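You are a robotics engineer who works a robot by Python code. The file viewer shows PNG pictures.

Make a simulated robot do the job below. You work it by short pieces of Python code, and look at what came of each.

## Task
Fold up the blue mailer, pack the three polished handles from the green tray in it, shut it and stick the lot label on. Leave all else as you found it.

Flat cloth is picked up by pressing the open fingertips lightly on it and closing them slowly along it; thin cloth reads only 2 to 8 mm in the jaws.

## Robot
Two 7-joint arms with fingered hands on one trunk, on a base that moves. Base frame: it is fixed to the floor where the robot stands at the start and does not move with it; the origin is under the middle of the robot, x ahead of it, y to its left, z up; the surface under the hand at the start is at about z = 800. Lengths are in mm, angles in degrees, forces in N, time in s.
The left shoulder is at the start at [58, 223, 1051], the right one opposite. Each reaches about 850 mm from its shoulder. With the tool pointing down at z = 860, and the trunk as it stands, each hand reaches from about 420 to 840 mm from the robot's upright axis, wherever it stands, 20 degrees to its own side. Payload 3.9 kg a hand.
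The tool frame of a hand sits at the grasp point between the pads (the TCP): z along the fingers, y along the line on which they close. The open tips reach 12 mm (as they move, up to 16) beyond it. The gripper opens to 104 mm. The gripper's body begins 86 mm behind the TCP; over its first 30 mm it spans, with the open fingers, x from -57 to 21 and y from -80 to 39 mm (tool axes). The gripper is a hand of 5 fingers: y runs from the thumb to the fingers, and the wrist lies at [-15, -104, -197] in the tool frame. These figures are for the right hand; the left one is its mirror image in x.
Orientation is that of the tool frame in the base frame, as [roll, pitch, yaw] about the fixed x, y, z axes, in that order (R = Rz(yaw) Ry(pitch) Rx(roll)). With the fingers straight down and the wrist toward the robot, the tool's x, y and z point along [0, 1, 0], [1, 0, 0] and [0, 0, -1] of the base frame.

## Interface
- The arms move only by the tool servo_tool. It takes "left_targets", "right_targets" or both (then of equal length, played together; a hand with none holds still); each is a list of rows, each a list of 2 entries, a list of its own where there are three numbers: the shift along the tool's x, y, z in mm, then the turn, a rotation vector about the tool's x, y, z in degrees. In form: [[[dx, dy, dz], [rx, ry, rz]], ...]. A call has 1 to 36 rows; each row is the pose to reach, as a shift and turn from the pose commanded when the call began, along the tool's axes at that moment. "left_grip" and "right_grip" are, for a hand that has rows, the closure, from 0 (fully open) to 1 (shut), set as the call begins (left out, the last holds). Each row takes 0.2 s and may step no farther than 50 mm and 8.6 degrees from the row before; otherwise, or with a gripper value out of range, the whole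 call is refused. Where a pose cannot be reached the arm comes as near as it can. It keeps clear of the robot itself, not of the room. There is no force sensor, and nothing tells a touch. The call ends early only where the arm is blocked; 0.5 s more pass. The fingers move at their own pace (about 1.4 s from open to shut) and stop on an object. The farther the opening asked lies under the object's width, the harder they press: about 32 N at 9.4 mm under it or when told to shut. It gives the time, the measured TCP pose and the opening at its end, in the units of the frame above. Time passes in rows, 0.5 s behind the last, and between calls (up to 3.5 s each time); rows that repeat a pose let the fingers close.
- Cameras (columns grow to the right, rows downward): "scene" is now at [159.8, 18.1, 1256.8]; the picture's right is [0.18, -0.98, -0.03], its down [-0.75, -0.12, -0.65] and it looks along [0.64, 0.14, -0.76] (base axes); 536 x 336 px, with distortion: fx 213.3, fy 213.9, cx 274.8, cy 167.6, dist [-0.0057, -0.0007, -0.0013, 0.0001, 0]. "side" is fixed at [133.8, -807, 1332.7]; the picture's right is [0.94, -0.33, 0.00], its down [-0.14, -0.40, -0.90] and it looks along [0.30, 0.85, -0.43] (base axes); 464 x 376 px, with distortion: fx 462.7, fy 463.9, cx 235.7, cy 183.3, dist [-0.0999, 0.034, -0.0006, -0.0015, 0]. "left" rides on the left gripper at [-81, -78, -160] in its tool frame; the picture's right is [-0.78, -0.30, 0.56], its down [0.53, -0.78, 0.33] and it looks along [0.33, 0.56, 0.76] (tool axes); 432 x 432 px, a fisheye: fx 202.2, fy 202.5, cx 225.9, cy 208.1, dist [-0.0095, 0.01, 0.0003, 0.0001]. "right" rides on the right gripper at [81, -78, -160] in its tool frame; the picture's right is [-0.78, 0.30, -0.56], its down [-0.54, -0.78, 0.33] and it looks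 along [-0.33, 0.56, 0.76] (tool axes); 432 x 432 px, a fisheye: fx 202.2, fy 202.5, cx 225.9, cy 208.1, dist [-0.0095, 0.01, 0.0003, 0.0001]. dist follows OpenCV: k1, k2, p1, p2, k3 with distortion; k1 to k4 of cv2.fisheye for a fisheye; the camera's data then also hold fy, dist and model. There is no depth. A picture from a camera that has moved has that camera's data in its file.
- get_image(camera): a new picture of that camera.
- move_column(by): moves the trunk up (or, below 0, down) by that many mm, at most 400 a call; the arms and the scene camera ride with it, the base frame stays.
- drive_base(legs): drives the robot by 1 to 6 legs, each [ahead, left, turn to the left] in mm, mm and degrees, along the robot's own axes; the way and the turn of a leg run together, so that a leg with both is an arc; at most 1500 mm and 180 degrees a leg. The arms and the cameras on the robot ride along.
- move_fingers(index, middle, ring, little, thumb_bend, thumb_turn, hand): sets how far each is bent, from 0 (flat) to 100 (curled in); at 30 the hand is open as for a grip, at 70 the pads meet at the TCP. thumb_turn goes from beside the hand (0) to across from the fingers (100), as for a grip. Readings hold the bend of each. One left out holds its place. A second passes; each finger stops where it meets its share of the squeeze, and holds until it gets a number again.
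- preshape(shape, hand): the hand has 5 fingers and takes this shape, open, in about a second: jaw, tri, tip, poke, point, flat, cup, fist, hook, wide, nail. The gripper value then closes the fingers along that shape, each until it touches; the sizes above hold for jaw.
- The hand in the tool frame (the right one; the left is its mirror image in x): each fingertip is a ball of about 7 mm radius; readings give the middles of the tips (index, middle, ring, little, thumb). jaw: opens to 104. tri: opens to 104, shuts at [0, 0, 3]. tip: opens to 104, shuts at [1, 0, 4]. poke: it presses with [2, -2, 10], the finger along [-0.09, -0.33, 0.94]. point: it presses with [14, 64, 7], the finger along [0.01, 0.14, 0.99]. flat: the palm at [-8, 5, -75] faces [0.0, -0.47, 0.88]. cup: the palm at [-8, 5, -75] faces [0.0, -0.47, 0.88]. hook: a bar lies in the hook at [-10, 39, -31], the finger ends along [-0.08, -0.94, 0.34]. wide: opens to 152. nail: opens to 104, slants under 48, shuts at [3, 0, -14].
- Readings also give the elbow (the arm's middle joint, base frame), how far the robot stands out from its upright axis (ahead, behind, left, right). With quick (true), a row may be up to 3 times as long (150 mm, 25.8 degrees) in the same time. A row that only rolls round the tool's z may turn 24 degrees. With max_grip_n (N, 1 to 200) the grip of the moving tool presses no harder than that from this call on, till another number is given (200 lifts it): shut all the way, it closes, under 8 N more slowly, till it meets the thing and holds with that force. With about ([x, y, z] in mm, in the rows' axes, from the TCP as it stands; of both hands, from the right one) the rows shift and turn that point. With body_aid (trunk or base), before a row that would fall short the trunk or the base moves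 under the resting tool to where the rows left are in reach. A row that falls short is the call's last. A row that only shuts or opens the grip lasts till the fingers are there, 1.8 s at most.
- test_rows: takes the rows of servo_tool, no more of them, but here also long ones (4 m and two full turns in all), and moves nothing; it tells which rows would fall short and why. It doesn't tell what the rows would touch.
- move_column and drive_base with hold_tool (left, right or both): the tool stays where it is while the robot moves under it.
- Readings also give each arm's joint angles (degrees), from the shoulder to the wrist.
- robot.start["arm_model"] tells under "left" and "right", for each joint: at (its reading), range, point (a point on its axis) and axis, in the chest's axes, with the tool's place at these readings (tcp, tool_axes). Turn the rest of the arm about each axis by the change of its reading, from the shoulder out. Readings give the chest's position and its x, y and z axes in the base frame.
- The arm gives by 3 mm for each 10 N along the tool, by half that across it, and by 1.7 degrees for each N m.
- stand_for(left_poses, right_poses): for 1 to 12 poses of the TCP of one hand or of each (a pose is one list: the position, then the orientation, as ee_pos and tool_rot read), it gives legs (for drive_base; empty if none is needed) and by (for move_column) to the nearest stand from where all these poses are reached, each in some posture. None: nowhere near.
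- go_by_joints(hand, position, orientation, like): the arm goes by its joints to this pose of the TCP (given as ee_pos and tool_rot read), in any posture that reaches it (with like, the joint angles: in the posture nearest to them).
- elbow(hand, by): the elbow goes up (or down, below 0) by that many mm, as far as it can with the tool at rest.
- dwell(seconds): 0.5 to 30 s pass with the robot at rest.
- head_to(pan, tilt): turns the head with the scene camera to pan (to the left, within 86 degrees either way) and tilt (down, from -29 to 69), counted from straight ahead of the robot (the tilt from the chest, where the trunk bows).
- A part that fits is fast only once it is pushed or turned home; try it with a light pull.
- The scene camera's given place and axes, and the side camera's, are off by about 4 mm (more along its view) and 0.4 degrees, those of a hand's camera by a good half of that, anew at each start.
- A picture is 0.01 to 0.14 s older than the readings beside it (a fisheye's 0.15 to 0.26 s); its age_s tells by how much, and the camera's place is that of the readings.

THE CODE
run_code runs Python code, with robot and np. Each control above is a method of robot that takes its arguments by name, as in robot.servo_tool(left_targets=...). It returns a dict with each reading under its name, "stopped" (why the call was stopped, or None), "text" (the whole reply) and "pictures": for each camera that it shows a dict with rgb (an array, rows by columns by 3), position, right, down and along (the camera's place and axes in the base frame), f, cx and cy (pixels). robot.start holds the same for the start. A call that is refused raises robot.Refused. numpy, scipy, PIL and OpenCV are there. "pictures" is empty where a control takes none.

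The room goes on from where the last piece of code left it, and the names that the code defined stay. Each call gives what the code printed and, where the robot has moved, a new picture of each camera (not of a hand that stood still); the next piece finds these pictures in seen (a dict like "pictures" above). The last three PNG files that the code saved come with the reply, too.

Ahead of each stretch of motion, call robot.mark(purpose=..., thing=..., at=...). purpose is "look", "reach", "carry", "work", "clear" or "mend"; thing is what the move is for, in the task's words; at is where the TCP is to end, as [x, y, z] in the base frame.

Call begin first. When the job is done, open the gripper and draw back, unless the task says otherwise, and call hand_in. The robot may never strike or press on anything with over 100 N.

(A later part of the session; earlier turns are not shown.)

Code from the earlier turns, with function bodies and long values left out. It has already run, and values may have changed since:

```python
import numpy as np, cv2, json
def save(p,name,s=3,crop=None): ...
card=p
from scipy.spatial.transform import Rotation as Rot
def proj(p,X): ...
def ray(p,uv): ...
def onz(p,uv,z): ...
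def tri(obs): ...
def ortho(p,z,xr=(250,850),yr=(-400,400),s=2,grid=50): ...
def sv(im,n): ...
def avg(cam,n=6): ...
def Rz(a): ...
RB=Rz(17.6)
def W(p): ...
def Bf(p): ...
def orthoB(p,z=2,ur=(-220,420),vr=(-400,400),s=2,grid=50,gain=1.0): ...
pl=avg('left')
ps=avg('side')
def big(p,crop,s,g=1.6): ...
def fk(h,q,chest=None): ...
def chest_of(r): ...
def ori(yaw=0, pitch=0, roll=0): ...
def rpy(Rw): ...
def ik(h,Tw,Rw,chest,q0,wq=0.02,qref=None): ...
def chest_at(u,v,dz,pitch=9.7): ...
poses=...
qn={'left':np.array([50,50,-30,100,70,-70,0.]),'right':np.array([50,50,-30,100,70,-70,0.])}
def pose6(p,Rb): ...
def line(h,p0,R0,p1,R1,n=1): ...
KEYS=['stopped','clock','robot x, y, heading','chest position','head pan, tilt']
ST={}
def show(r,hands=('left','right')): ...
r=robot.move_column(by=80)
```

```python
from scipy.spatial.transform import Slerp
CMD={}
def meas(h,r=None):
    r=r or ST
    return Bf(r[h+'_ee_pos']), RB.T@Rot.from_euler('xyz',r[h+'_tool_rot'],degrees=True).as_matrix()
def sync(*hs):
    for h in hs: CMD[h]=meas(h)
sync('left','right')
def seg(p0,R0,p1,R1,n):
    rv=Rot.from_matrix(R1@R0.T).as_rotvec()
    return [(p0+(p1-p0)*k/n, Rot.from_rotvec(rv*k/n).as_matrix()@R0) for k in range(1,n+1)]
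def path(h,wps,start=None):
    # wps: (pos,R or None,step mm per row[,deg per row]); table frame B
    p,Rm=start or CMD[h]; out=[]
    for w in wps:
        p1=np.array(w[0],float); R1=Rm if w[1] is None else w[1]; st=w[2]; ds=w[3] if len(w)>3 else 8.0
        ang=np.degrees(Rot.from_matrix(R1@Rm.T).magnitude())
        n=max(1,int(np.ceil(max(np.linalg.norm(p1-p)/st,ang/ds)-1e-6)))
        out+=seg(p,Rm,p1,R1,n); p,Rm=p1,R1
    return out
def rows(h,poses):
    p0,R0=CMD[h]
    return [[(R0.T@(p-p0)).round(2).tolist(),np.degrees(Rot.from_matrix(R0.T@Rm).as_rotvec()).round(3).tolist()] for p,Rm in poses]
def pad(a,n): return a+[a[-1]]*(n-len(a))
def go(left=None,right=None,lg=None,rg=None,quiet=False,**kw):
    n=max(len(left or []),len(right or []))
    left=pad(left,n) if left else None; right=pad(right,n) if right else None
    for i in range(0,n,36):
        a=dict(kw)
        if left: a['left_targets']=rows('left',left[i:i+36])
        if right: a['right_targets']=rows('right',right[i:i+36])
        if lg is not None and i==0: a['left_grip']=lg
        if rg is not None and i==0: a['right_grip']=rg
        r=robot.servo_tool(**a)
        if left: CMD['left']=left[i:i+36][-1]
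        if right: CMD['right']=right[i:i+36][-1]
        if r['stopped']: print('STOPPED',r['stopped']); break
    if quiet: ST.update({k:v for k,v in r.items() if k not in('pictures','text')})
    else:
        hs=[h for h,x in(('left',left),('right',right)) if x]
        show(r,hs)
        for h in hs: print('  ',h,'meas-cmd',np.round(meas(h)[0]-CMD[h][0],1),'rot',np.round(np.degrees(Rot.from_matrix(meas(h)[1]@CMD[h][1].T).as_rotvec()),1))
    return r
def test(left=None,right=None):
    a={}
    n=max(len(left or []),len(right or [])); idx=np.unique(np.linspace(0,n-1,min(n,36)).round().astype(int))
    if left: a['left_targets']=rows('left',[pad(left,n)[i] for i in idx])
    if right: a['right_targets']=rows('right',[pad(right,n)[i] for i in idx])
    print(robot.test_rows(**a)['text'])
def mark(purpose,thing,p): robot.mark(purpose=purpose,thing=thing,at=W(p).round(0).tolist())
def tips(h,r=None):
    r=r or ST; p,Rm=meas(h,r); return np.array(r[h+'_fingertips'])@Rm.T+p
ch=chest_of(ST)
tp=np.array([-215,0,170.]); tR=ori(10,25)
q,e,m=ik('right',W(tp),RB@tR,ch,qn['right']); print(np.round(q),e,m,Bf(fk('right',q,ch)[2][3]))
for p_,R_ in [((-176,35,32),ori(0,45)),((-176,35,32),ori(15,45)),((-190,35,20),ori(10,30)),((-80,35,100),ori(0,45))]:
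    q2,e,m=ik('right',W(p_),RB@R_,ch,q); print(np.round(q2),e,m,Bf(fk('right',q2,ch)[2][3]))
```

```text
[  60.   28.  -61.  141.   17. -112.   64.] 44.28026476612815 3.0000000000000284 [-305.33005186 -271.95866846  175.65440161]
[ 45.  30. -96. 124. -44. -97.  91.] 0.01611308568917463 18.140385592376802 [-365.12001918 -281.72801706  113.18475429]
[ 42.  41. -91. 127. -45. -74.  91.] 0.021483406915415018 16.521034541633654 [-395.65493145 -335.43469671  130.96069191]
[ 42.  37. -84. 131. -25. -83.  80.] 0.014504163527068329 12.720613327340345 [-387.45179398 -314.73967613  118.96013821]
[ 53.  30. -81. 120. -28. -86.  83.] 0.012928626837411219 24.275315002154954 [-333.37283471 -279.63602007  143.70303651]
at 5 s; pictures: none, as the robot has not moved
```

```python
tp=np.array([-170,-10,140.]); tR=ori(5,45)
q,e,m=ik('right',W(tp),RB@tR,ch,[50,35,-70,120,-20,-85,75]); print(np.round(q),e,m,Bf(fk('right',q,ch)[2][3]))
assert e<1
mark('reach','front wall of the blue mailer',tp)
r=robot.go_by_joints(hand='right',position=W(tp).tolist(),orientation=rpy(RB@tR).tolist(),like=q.tolist()); show(r); sync('right')
card=avg('scene',8); sv(big(card,(200,90,360,240),8,1.2),'a.png')
```

```text
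[ 40.  40. -73. 141. -34. -87.  73.] 9.602848899164613 3.0000000000000284 [-396.52683083 -330.92075063  126.00463953]
Traceback (most recent call last):
  File "code11", line 4, in <module>
    assert e<1
           ^^^
AssertionError
at 5 s; pictures: none, as the robot has not moved
```

```python
tp=np.array([-140,10,125.]); tR=ori(5,45)
q,e,m=ik('right',W(tp),RB@tR,ch,[50,35,-70,120,-20,-85,75]); print(np.round(q),e,m,Bf(fk('right',q,ch)[2][3]))
assert e<1
mark('reach','front wall of the blue mailer',tp)
r=robot.go_by_joints(hand='right',position=W(tp).tolist(),orientation=rpy(RB@tR).tolist(),like=q.tolist()); show(r); sync('right')
card=avg('scene',8); sv(big(card,(200,90,360,240),8,1.2),'a.png')
```

```text
[ 45.  38. -76. 135. -30. -85.  76.] 0.0028995063250017764 8.572799926962205 [-375.11678009 -320.3839112   134.25932246]
{'stopped': None, 'clock': 10.7, 'robot x, y, heading': [-146.2, -21.6, 18.0], 'chest position': [-156.7, -23.0, 1139.2], 'head pan, tilt': [-47.9, 32.1]}
left B [-173.1  491.9  280.5] z [-0. -0. -1.] y [ 1.    0.01 -0.  ] gap 104.0 jaw q [ 52  76 -12 115  77 -95  27] elbow [-487  626  292]
right B [-139.1   10.5  124.6] z [ 0.71  0.07 -0.71] y [0.7  0.06 0.71] gap 103.7 jaw q [ 49  39 -80 136 -29 -87  80] elbow [-363 -328  152]
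at 11 s; pictures: scene, right, side, a.png
```

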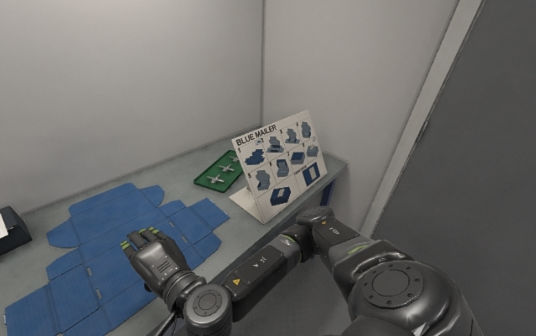

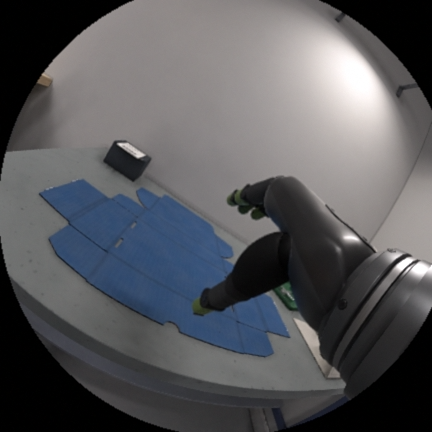

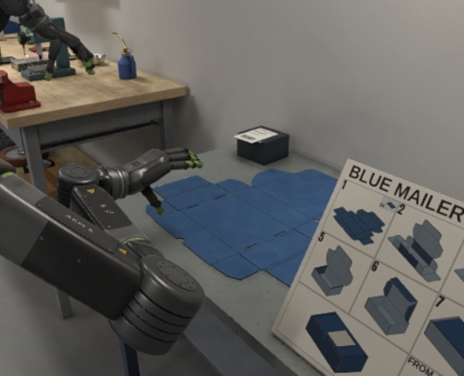

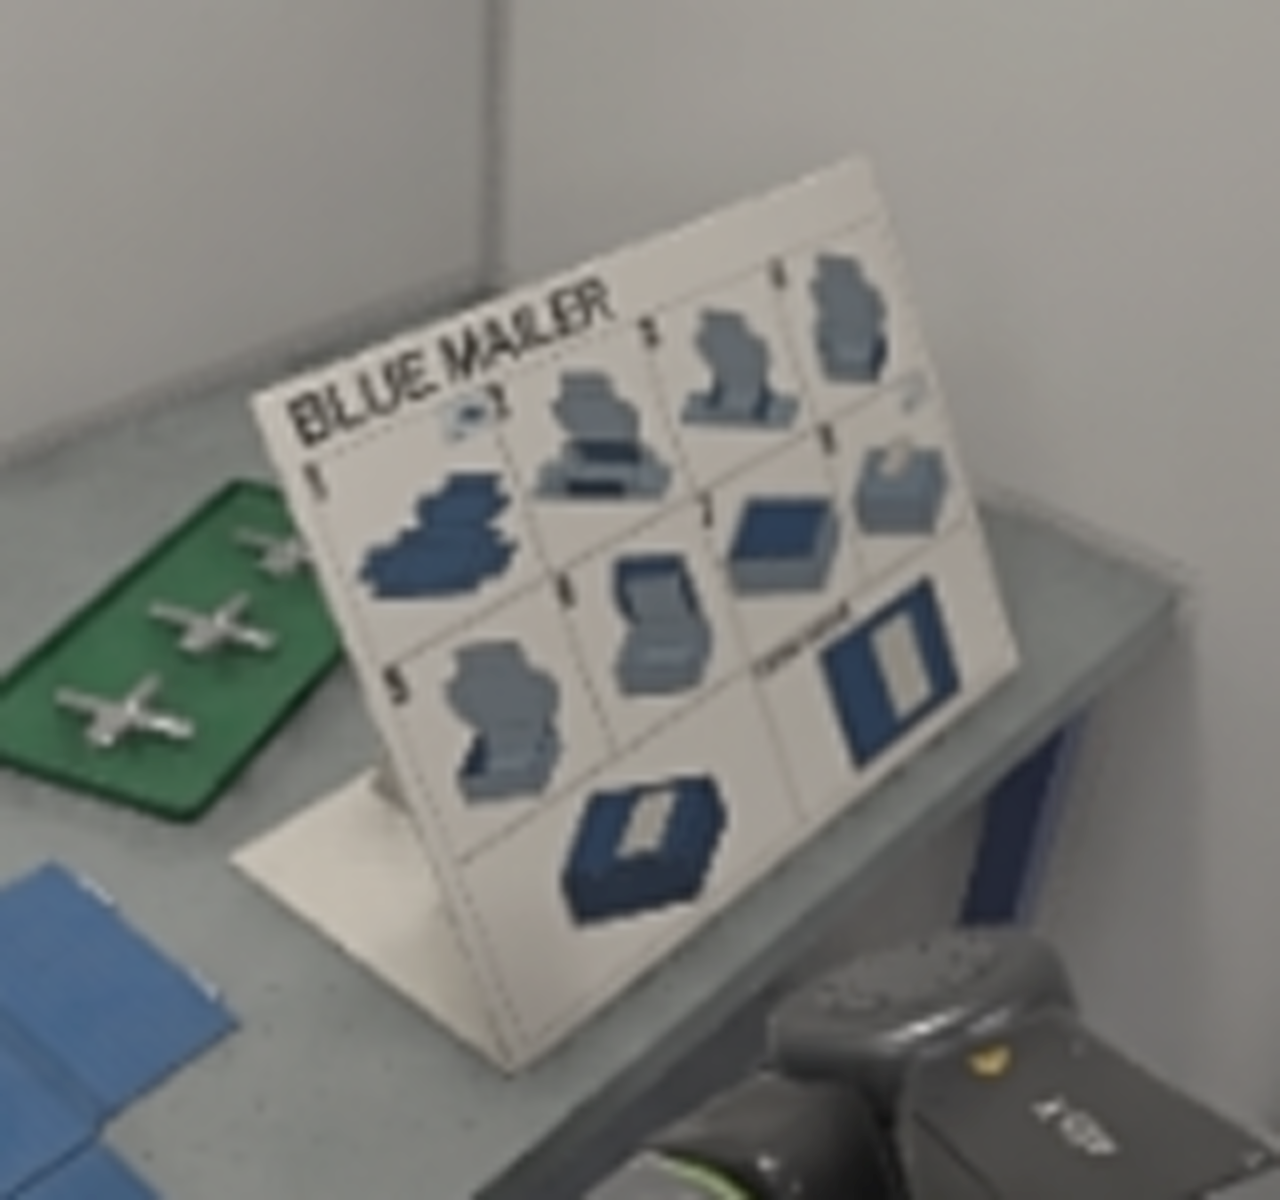

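```python
src=np.array([[248,393],[866,152],[1020,662],[510,1078]],float)/8+[200,90]-0.44
Hm=cv2.getPerspectiveTransform(src.astype(np.float32),np.float32([[0,0],[1400,0],[1400,1000],[0,1000]]))
card=avg('scene',12)
sv(cv2.warpPerspective(card['rgb'],Hm,(1400,1000),flags=cv2.INTER_LANCZOS4),'a.png')
mark('look','blue mailer',CMD['right'][0])
r=robot.head_to(pan=0,tilt=44); show(r,())
```

```text
{'stopped': None, 'clock': 12.2, 'robot x, y, heading': [-146.2, -21.6, 18.0], 'chest position': [-156.7, -23.0, 1139.2], 'head pan, tilt': [0.0, 44.0]}
at 12 s; pictures: scene, side, a.png
```

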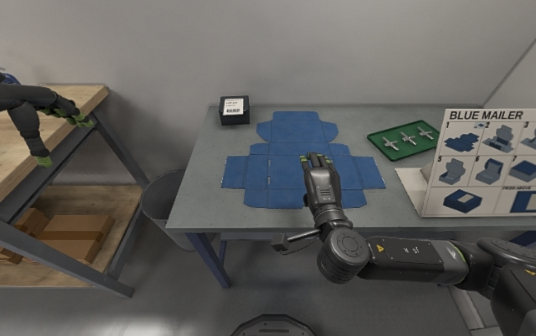

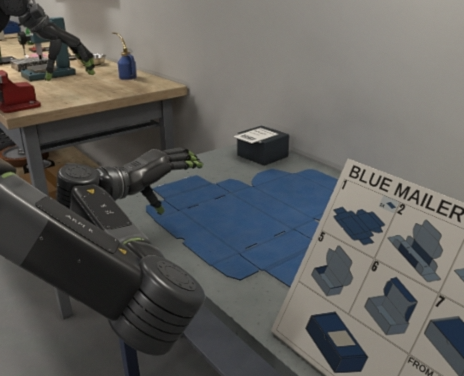

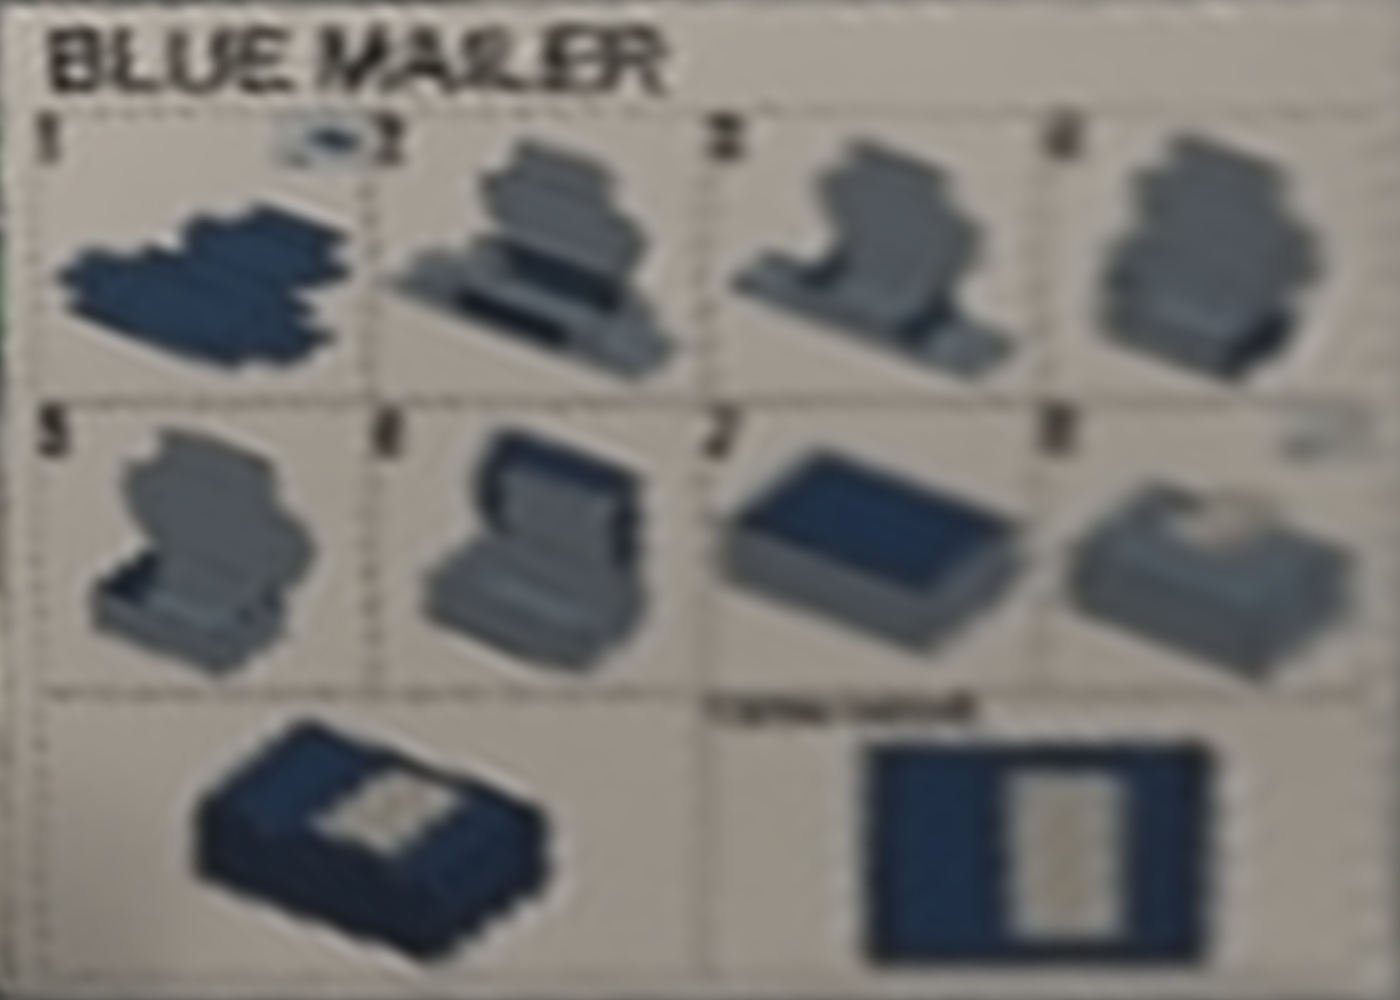

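```python
HU,HV=76.,116.
def Tm(t=(0,0,0),R=np.eye(3)):
    M=np.eye(4);M[:3,:3]=R;M[:3,3]=t;return M
def Hh(t,yaw,ang):  # child frame: x points away from the hinge, y along it, z is the inner face
    return Tm(t,Rz(yaw)@Rot.from_euler('y',-ang,degrees=True).as_matrix())
def rect(L,w0,w1=None):
    w1=w0 if w1 is None else w1; return [(0,-w0),(L,-w1),(L,w1),(0,w0)]
S0=dict(u=-1.,v=-2.,yaw=0.4,z=1.0,F=0,Bk=0,Lid=0,Tk=0,eFL=0,eFR=0,eBL=0,eBR=0,sL=0,sR=0,r1L=0,r1R=0,r2L=0,r2R=0,dL=0,dR=0)
def frames(s):
    b=Tm((s['u'],s['v'],s['z']),Rz(s['yaw'])); o={}
    o['base']=(b,[(-HU,-HV),(HU,-HV),(HU,HV),(-HU,HV)])
    F=b@Hh((-HU,0,0),180,s['F']); o['F']=(F,[(0,-114.5),(70,-114.5),(70,-10),(63,-7),(60,0),(63,7),(70,10),(70,114.5),(0,114.5)])
    K=b@Hh((HU,0,0),0,s['Bk']); o['Bk']=(K,rect(70,114.5))
    ear=np.array([(0,2),(68,2.5),(72,6),(72,50),(50,64),(0,68)])
    for nm,par,sg in(('eFL',F,-1),('eFR',F,1),('eBL',K,1),('eBR',K,-1)):
        o[nm]=(par@Hh((0,sg*114.5,0),sg*90,s[nm]),ear*[1,-sg])
    L=K@Hh((70,0,0),0,s['Lid']); o['Lid']=(L,rect(149,106.5))
    o['Tk']=(L@Hh((149,0,0),0,s['Tk']),[(0,-102),(52,-101),(62,-96),(65,-87),(65,87),(62,96),(52,101),(0,102)])
    dust=np.array([(0,3),(10,5),(25,14),(42,33),(57,55),(62,72),(62,122),(0,144)])
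    for nm,sg in(('L',1),('R',-1)):
        o['d'+nm]=(L@Hh((0,sg*106.5,0),sg*90,s['d'+nm]),dust*[1,-sg])
        Sd=b@Hh((0,sg*HV,0),sg*90,s['s'+nm]); o['s'+nm]=(Sd,rect(72,77.5))
        R1=Sd@Hh((72,0,0),0,s['r1'+nm]); o['r1'+nm]=(R1,rect(7,73.5))
        o['r2'+nm]=(R1@Hh((7,0,0),0,s['r2'+nm]),rect(68.5,73,70.5))
    return o
def polys(s):
    return {k:(np.c_[np.array(pl,float),np.zeros(len(pl)),np.ones(len(pl))]@M.T)[:,:3] for k,(M,pl) in frames(s).items()}
def pt(s,name,x,y,z=0): return (frames(s)[name][0]@[x,y,z,1])[:3]
def overlay(p,s=None,crop=None,sc=3,g=1.4,pts=None,only=None,col=(255,255,0)):
    crop=crop or (0,0,p['rgb'].shape[1],p['rgb'].shape[0]); im=big(p,crop,sc,g).copy()
    f=lambda X:((proj(p,W(X))+0.5-np.array(crop[:2]))*sc-0.5)
    if s:
        for k,pl in polys(s).items():
            if only and k not in only: continue
            c=np.vstack([np.linspace(pl[i],pl[(i+1)%len(pl)],8) for i in range(len(pl))])
            cv2.polylines(im,[(np.clip(f(c),-1e4,1e4)*16).astype(np.int32)],True,col,1,cv2.LINE_AA,4)
    if pts is not None:
        for q in f(np.array(pts,float)): cv2.drawMarker(im,tuple(int(round(a)) for a in q),(255,0,0),0,9,1)
    return im
pr2=avg('right',4); ps=avg('side',4); pc=avg('scene',4)
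S=dict(S0)
sv(overlay(pr2,S,(0,130,340,400),4,pts=list(tips('right'))+[(-205,v,0) for v in range(-300,400,50)]),'a.png')
sv(overlay(ps,S,(70,120,350,320),5,pts=[(-205,v,0) for v in range(-300,400,50)]),'b.png')
sv(overlay(pc,S,(160,90,420,240),6,pts=[(-205,v,0) for v in range(-300,400,50)]),'c.png')
```

```text
at 12 s; pictures: a.png, b.png, c.png
```

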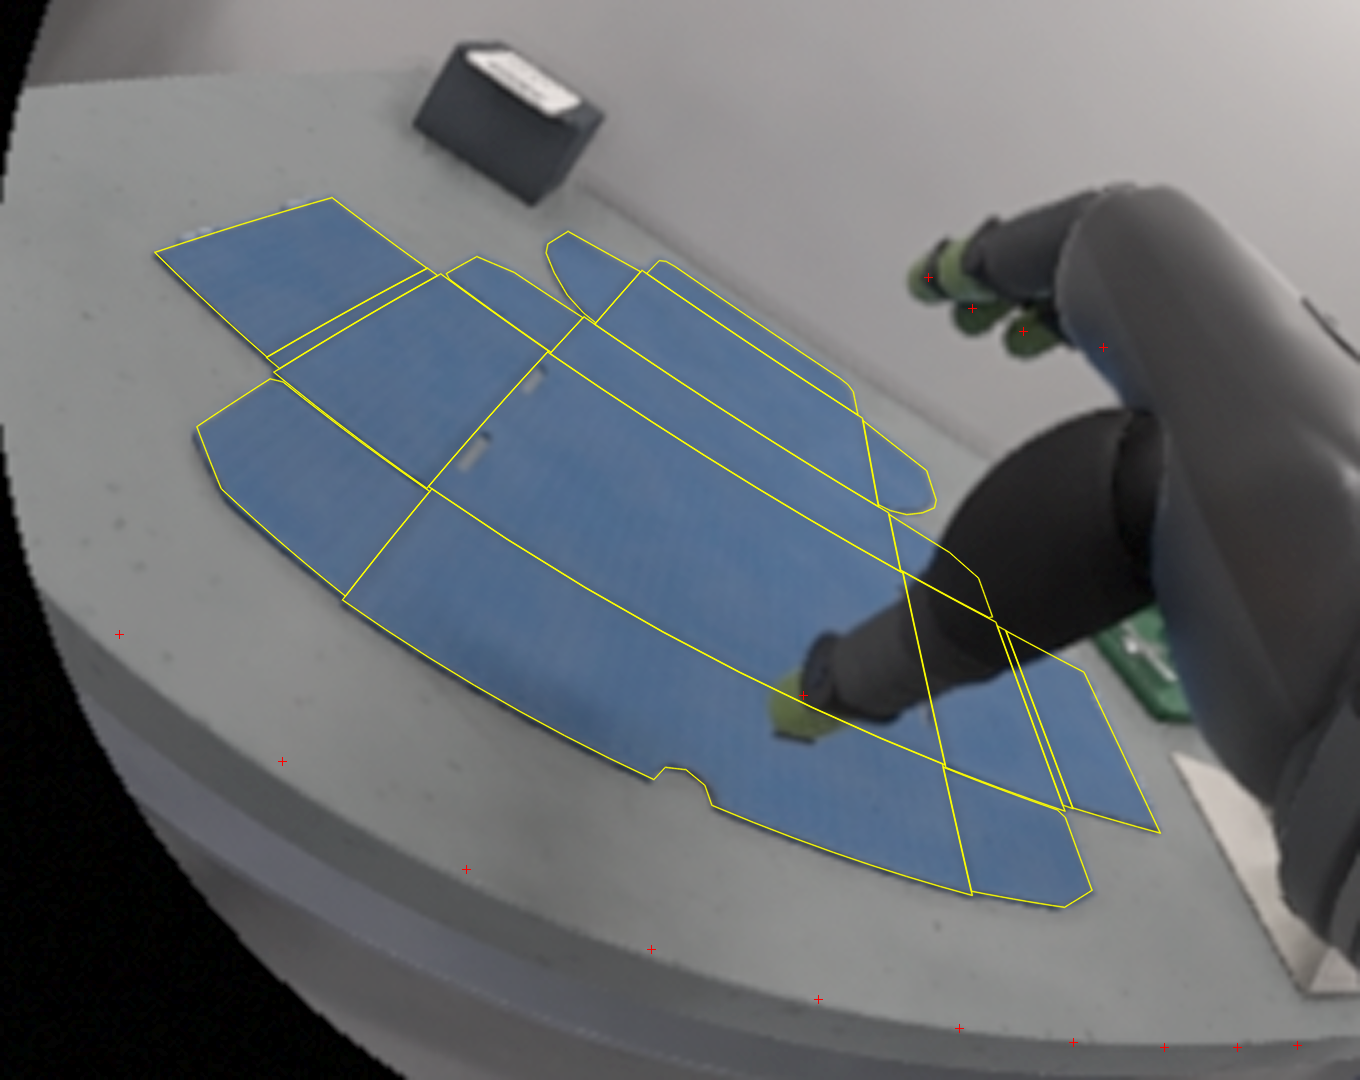

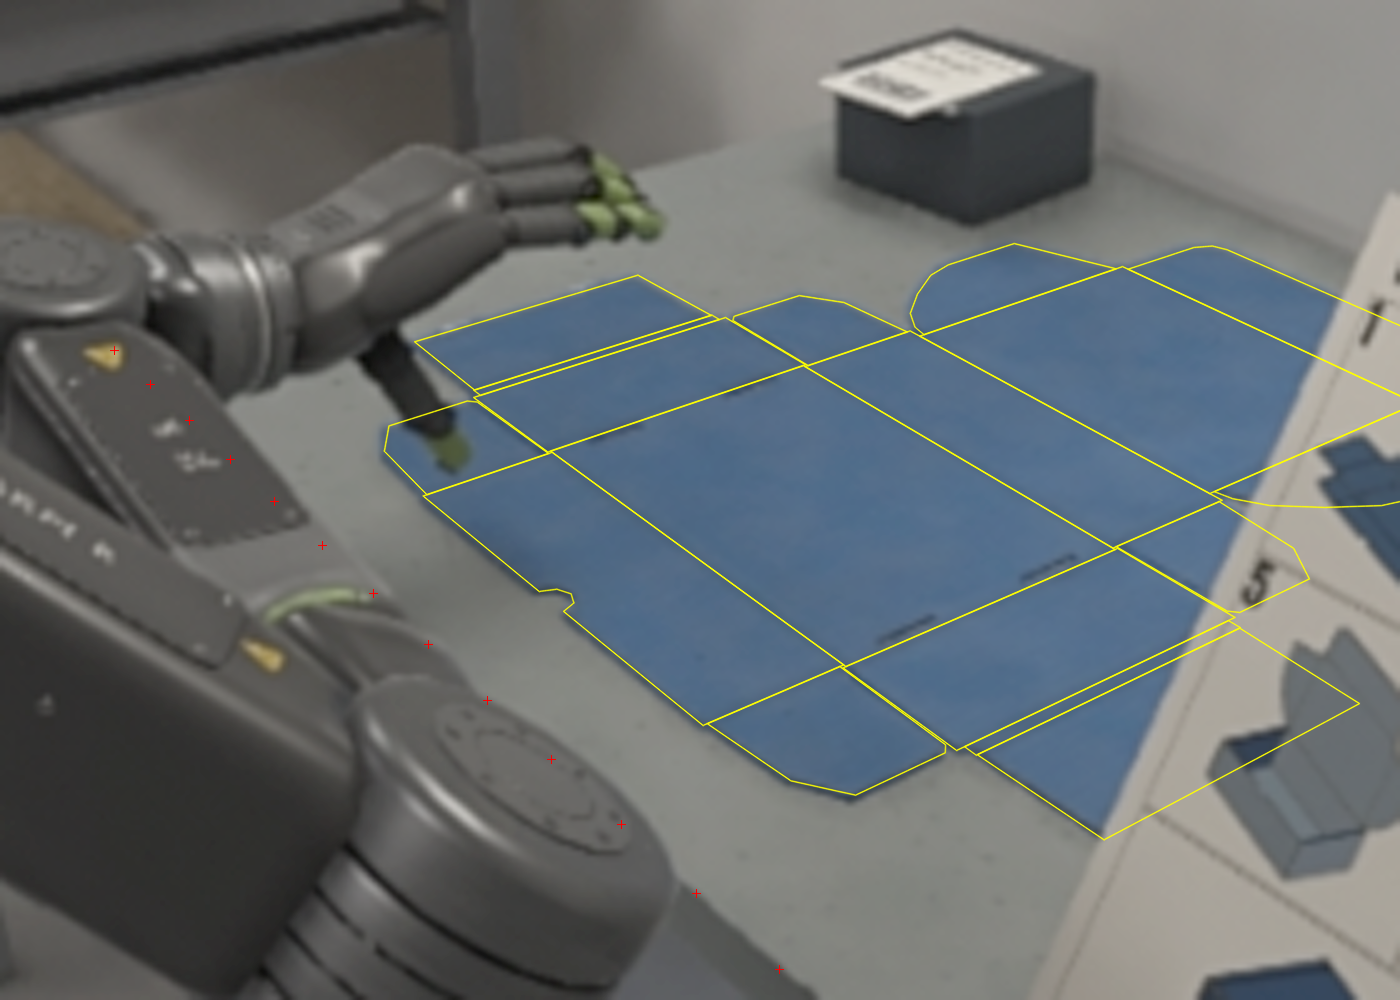

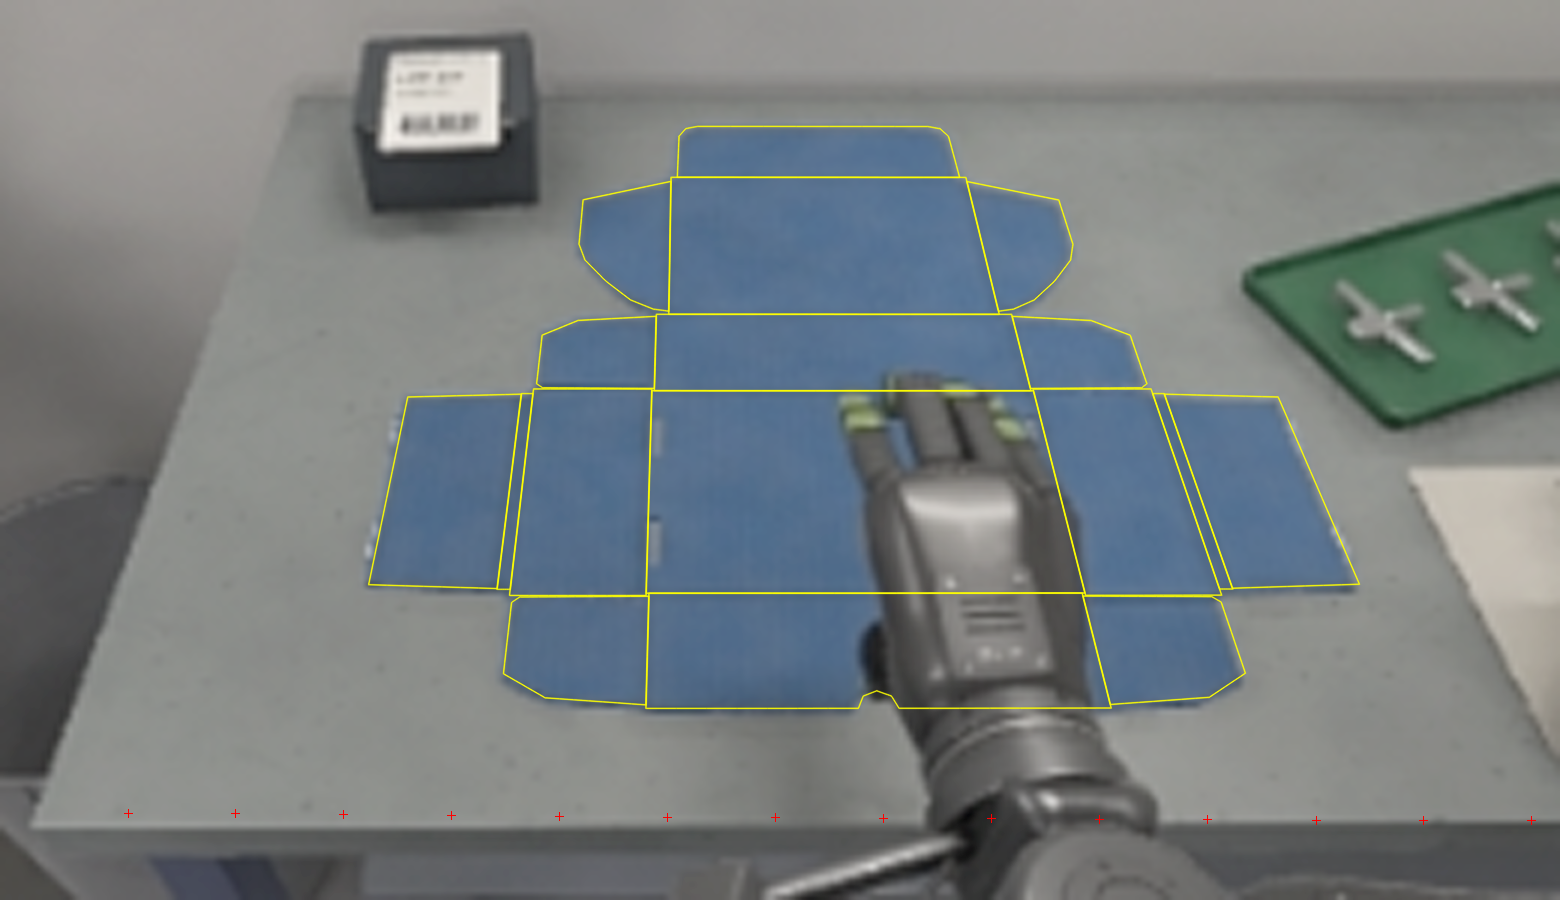

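```python
sync('left')
RL=ori(-75,0)
L=path('left',[((-40,200,130),ori(-55,0),48),((20,52,45),RL,42),((20,52,24),RL,15)])
RR=ori(0,45)
Rr=path('right',[((-190,25,80),RR,15)])
test(L,Rr)
mark('reach','bottom panel of the blue mailer',(20,52,12))
r=go(L,Rr,lg=0.3)
print(np.round(tips('left'),1)); print(np.round(tips('right'),1)); print(r['left_fingertips'])
```

```text
every row is in reach
left fingertips at the last pose, as now bent (base frame): [[470.0, 78.0, 824.0], [485.0, 87.0, 823.0], [500.0, 95.0, 827.0], [511.0, 106.0, 846.0], [412.0, 180.0, 824.0]]
right fingertips at the last pose, as now bent (base frame): [[291.0, 60.0, 919.0], [297.0, 45.0, 919.0], [301.0, 28.0, 923.0], [290.0, 9.0, 934.0], [213.0, 29.0, 837.0]]
{'stopped': None, 'clock': 16.4, 'robot x, y, heading': [-146.2, -21.6, 18.0], 'chest position': [-155.2, -24.7, 1140.6], 'head pan, tilt': [0.0, 44.0]}
left B [19.1 49.6 25.6] z [-0.  0. -1.] y [ 0.26 -0.97 -0.  ] gap 75.1 jaw q [ 68   1 -48  45  69 -70 -48] elbow [-261  299  205]
right B [-190.1   22.6   81.2] z [ 0.71 -0.   -0.71] y [ 0.71 -0.    0.71] gap 103.7 jaw q [ 41  31 -88 134 -45 -99  80] elbow [-381 -289  105]
   left meas-cmd [-0.9 -2.4  1.6] rot [ 0.1  0.1 -0.2]
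   right meas-cmd [-0.1 -2.4  1.2] rot [-0.1  0.  -0.1]
[[24.   6.5 21.6]
 [41.3 10.5 21.5]
 [56.1 13.8 25.1]
 [71.5 17.5 38.6]
 [ 6.8 93.  23.2]]
[[-146.5   28.2  119.9]
 [-144.9   11.2  119.9]
 [-147.5   -5.3  123.6]
 [-163.   -20.7  134.8]
 [-230.6   21.9   38.9]]
[[-6.2, 42.9, 3.9], [11.5, 43.4, 4.0], [26.7, 44.0, 0.4], [42.5, 44.4, -13.2], [-0.8, -45.1, 2.5]]
at 16 s; pictures: scene, right, left, side
```

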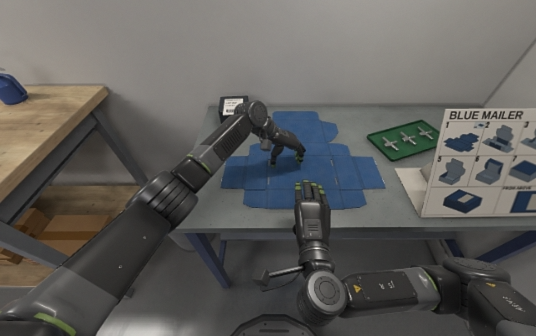

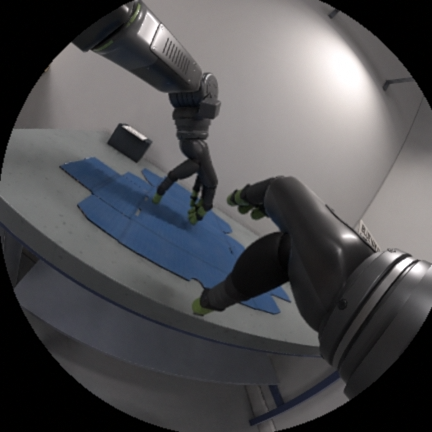

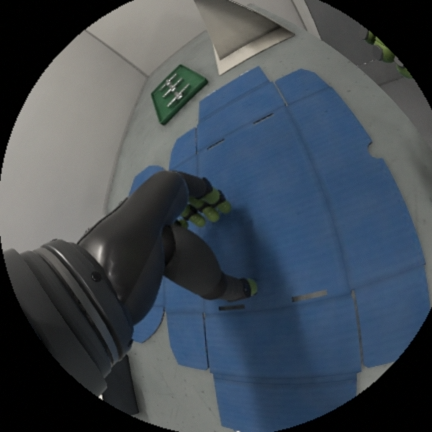

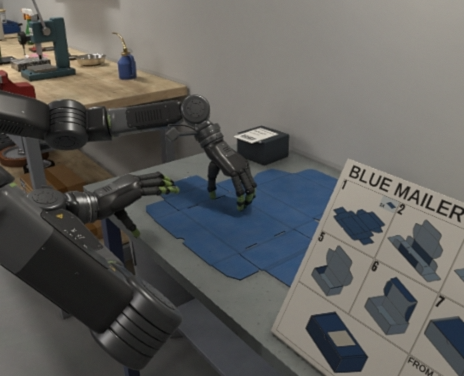

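```python
RL=ori(-75,1)
r=go(path('left',[((20,52,7.5),RL,6)]))
print(np.round(tips('left'),1)); print(r['left_fingertips'])
d=meas('left')[0]-CMD['left'][0]
if 2.6<d[2]<9:
    mark('work','blue mailer',(-68,137,10))
    r=go(path('left',[((16,56,7.5),RL,6),((-68,137,7.5),RL,15)]))
    print(np.round(tips('left'),1))
    pc=avg('scene',3); pl=avg('left',3); pr=avg('right',3)
    S.update(u=-89,v=83)
    sv(overlay(pc,S,(160,90,420,260),6),'c.png'); sv(overlay(pl,S,None,3),'a.png'); sv(overlay(pr,S,None,3),'b.png')
```

```text
{'stopped': None, 'clock': 17.5, 'robot x, y, heading': [-146.2, -21.6, 18.0], 'chest position': [-155.6, -25.9, 1139.7], 'head pan, tilt': [0.0, 44.0]}
left B [19.2 51.6 14.6] z [ 0.01 -0.01 -1.  ] y [ 0.26 -0.97  0.01] gap 74.1 jaw q [ 67   1 -48  44  69 -68 -49] elbow [-263  301  200]
   left meas-cmd [-0.8 -0.4  7.1] rot [ 0.3 -0.3 -0.1]
[[24.3  8.5 11.3]
 [41.5 12.6 11.3]
 [56.3 16.  15. ]
 [71.5 19.8 28.7]
 [ 6.9 95.  11.5]]
[[-6.2, 42.9, 3.9], [11.5, 43.4, 4.0], [26.7, 44.0, 0.4], [42.5, 44.4, -13.2], [-0.8, -45.1, 2.5]]
{'stopped': None, 'clock': 19.8, 'robot x, y, heading': [-146.2, -21.5, 18.0], 'chest position': [-156.0, -23.8, 1139.8], 'head pan, tilt': [0.0, 44.0]}
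left B [-67.7 136.1  14.5] z [ 0.01 -0.01 -1.  ] y [ 0.26 -0.97  0.01] gap 73.3 jaw q [ 53  22 -47  83  70 -73 -36] elbow [-321  420  146]
   left meas-cmd [ 0.3 -0.9  7. ] rot [ 0.3 -0.5 -0.2]
[[-62.7  93.   11.1]
 [-45.6  96.7  10.7]
 [-30.7 100.4  15. ]
 [-15.5 104.2  28.8]
 [-78.6 178.6  10.7]]
at 20 s; pictures: scene, left, side, c.png, a.png, b.png
```

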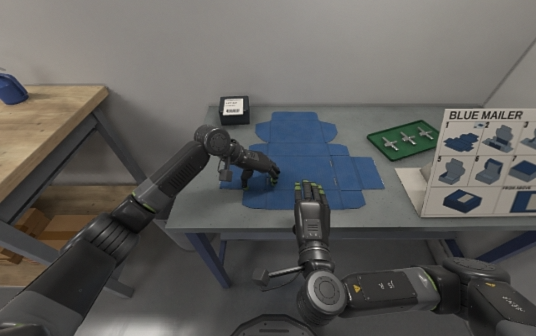

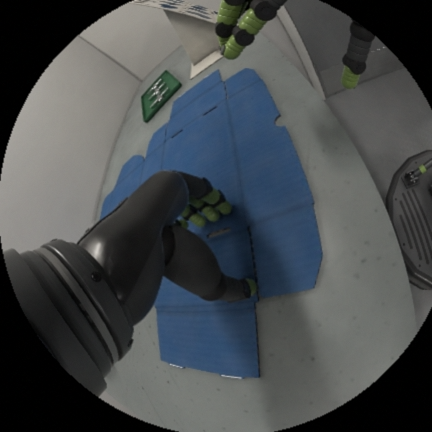

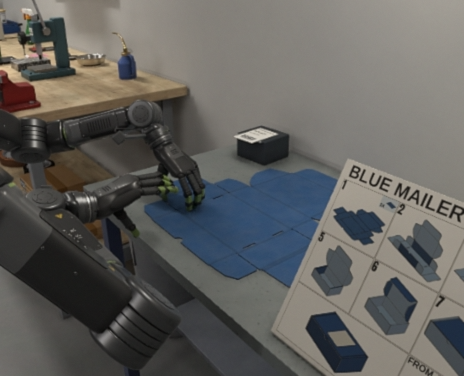

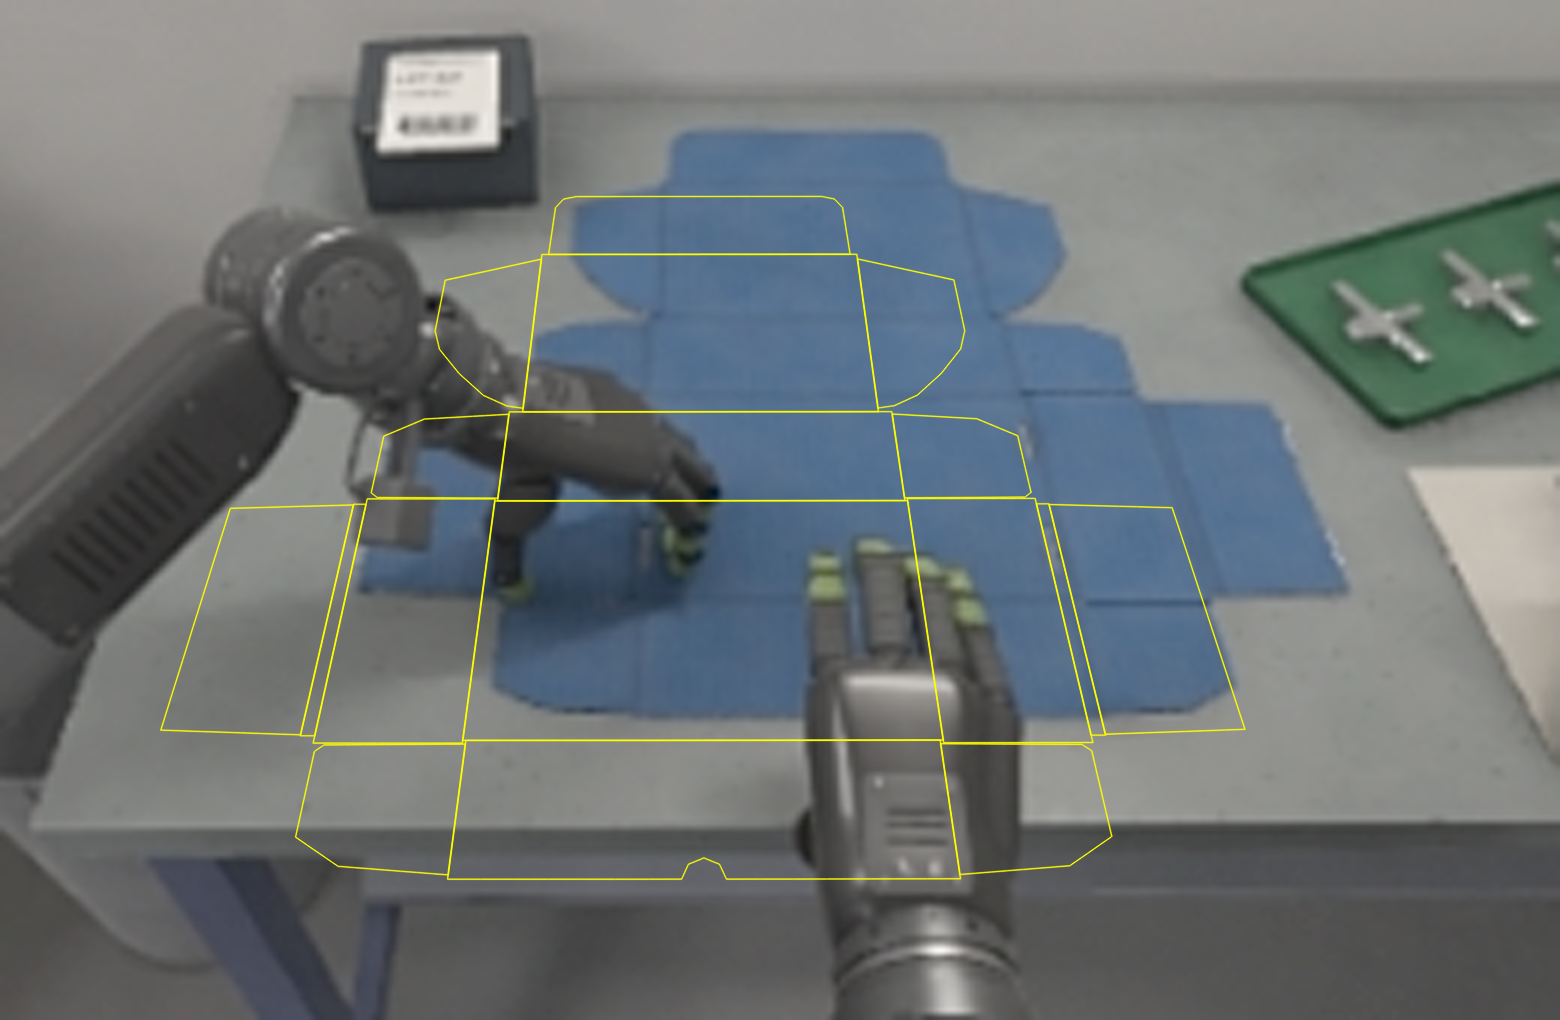

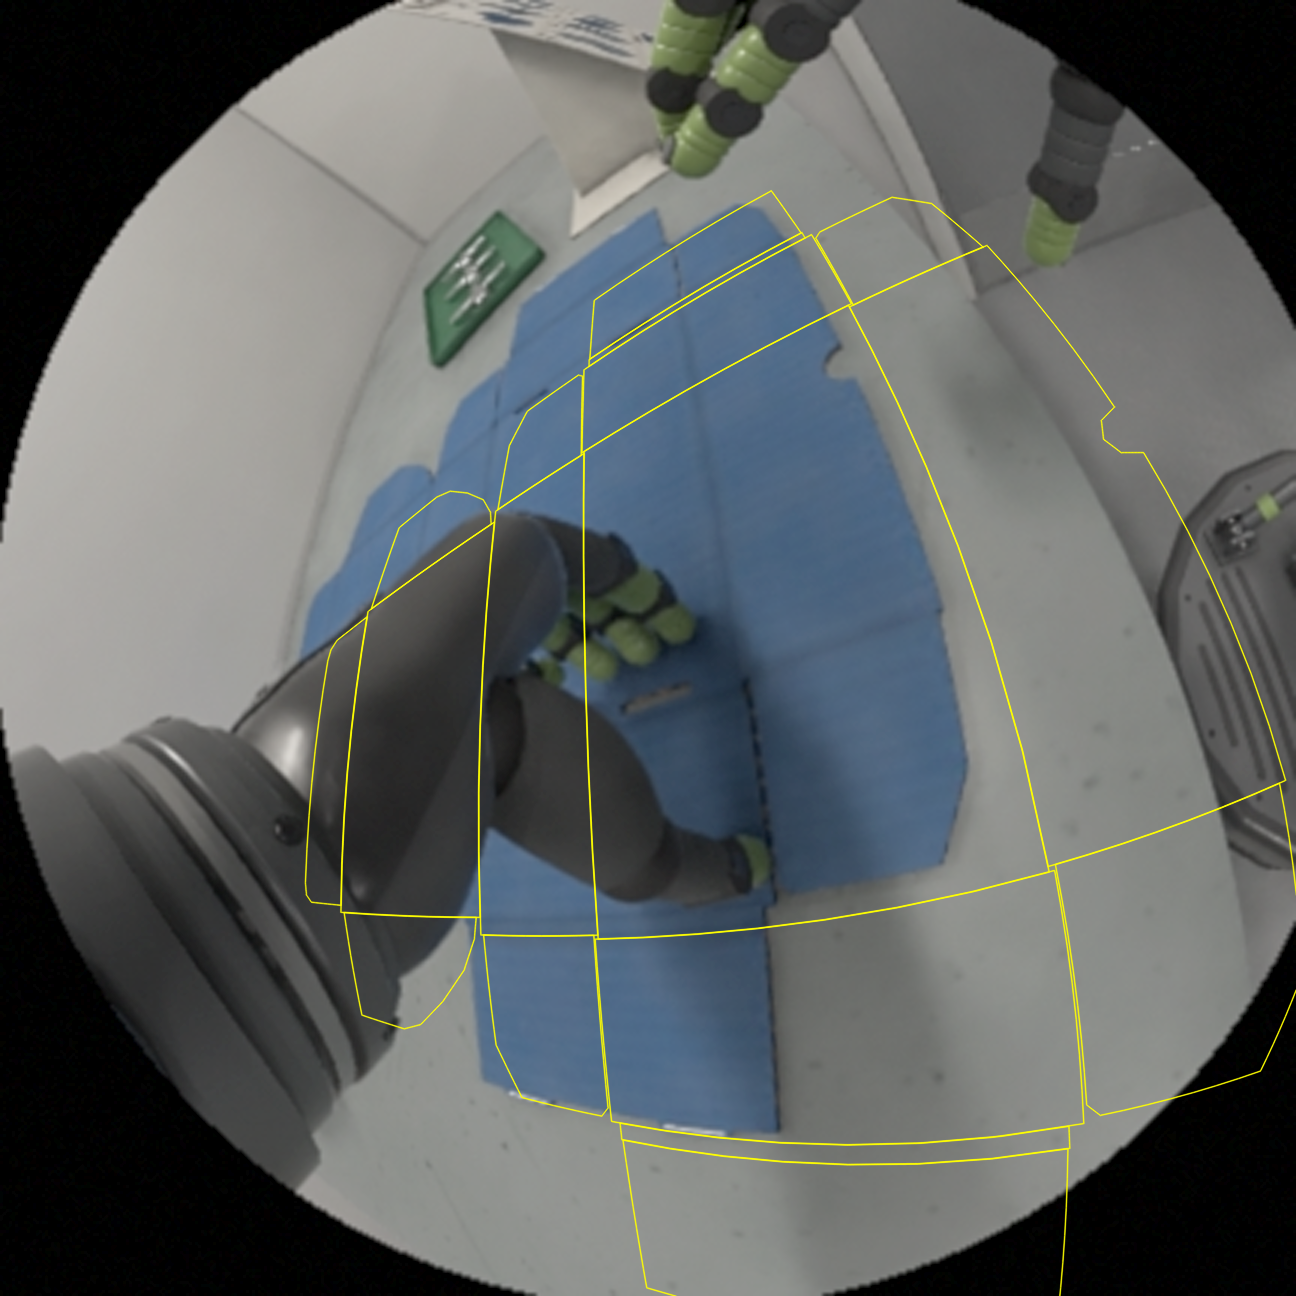

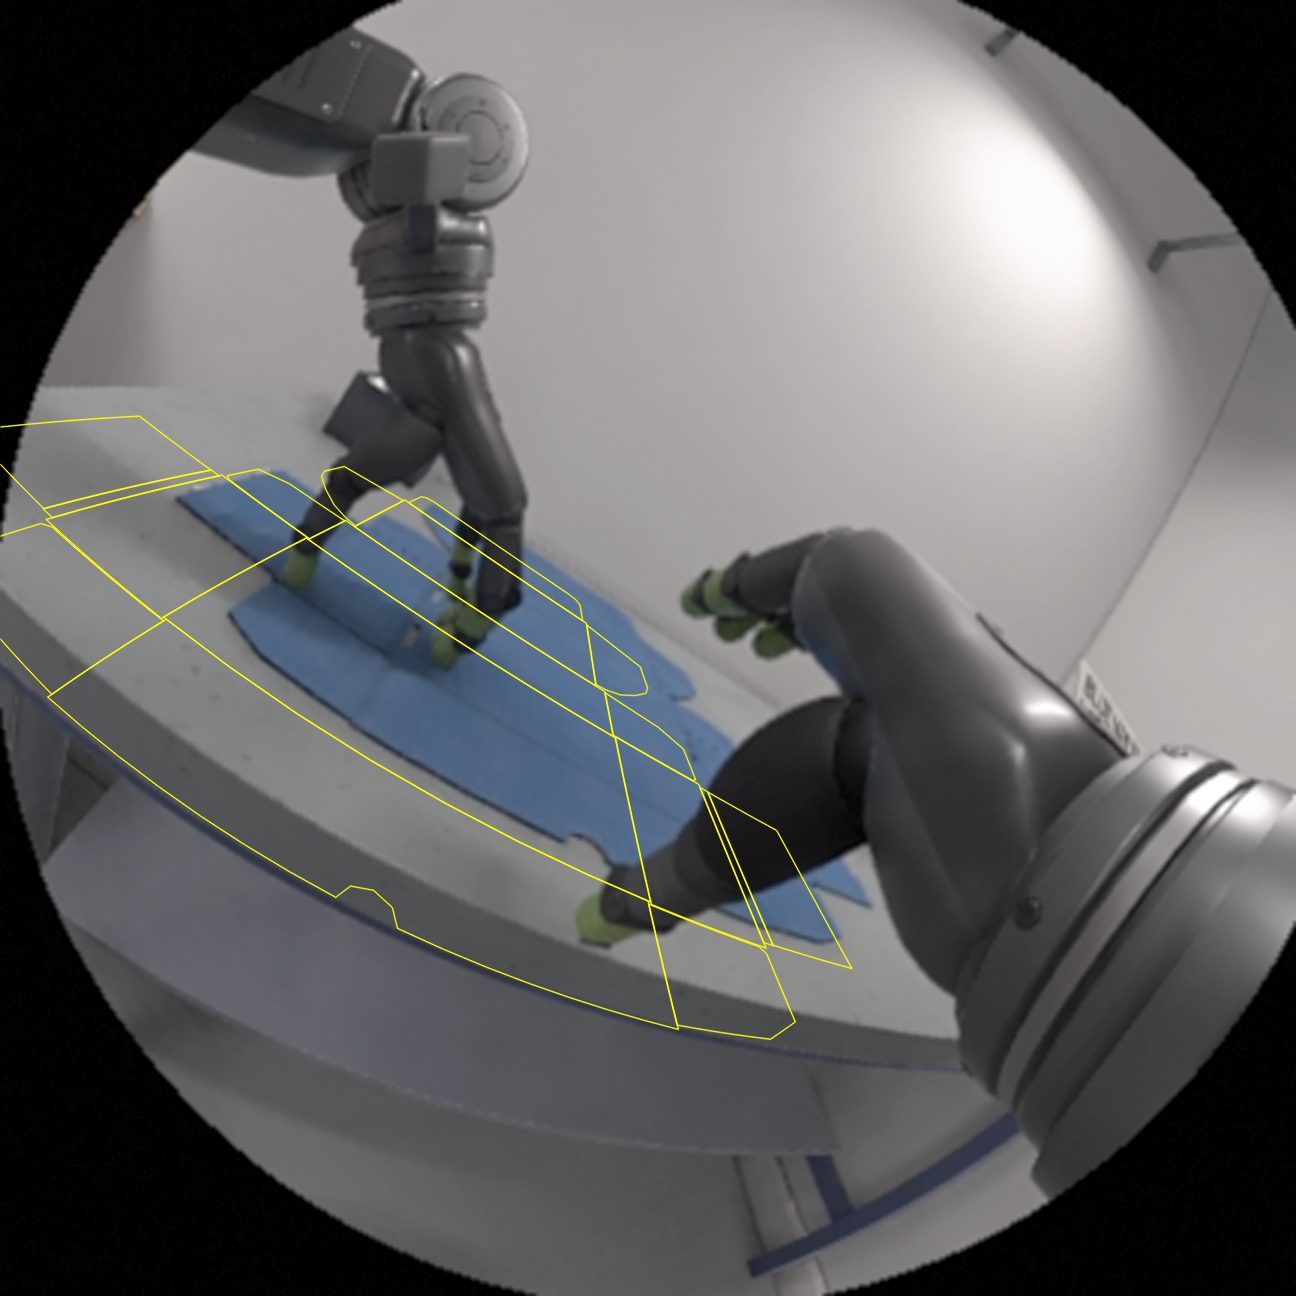

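```python
pl=avg('left',10)
sv(np.hstack([overlay(pl,None,(200,0,290,70),10,1.3,pts=tips('right')),overlay(pl,None,(320,20,390,90),10,1.3,pts=tips('right'))]),'a.png')
pr=avg('right',10)
sv(overlay(pr,None,(80,150,190,240),12,1.5,pts=tips('left')),'b.png')
print(Bf(pl['position']),tips('right'),Bf(pr['position']))
S.update(u=-5,v=2)
sv(overlay(pl,S,None,3),'c.png')
```

```text
[-168.25221168  193.21884811  171.4       ] [[-147.78896294   30.72870633  119.23961875]
 [-146.19229057   13.7257962   119.19857876]
 [-148.76665778   -2.76329317  122.90432634]
 [-164.35000179  -18.21659574  134.10364906]
 [-231.94578413   24.43415593   38.21630062]] [-358.31011749  105.37471093  138.9       ]
at 20 s; pictures: a.png, b.png, c.png
```

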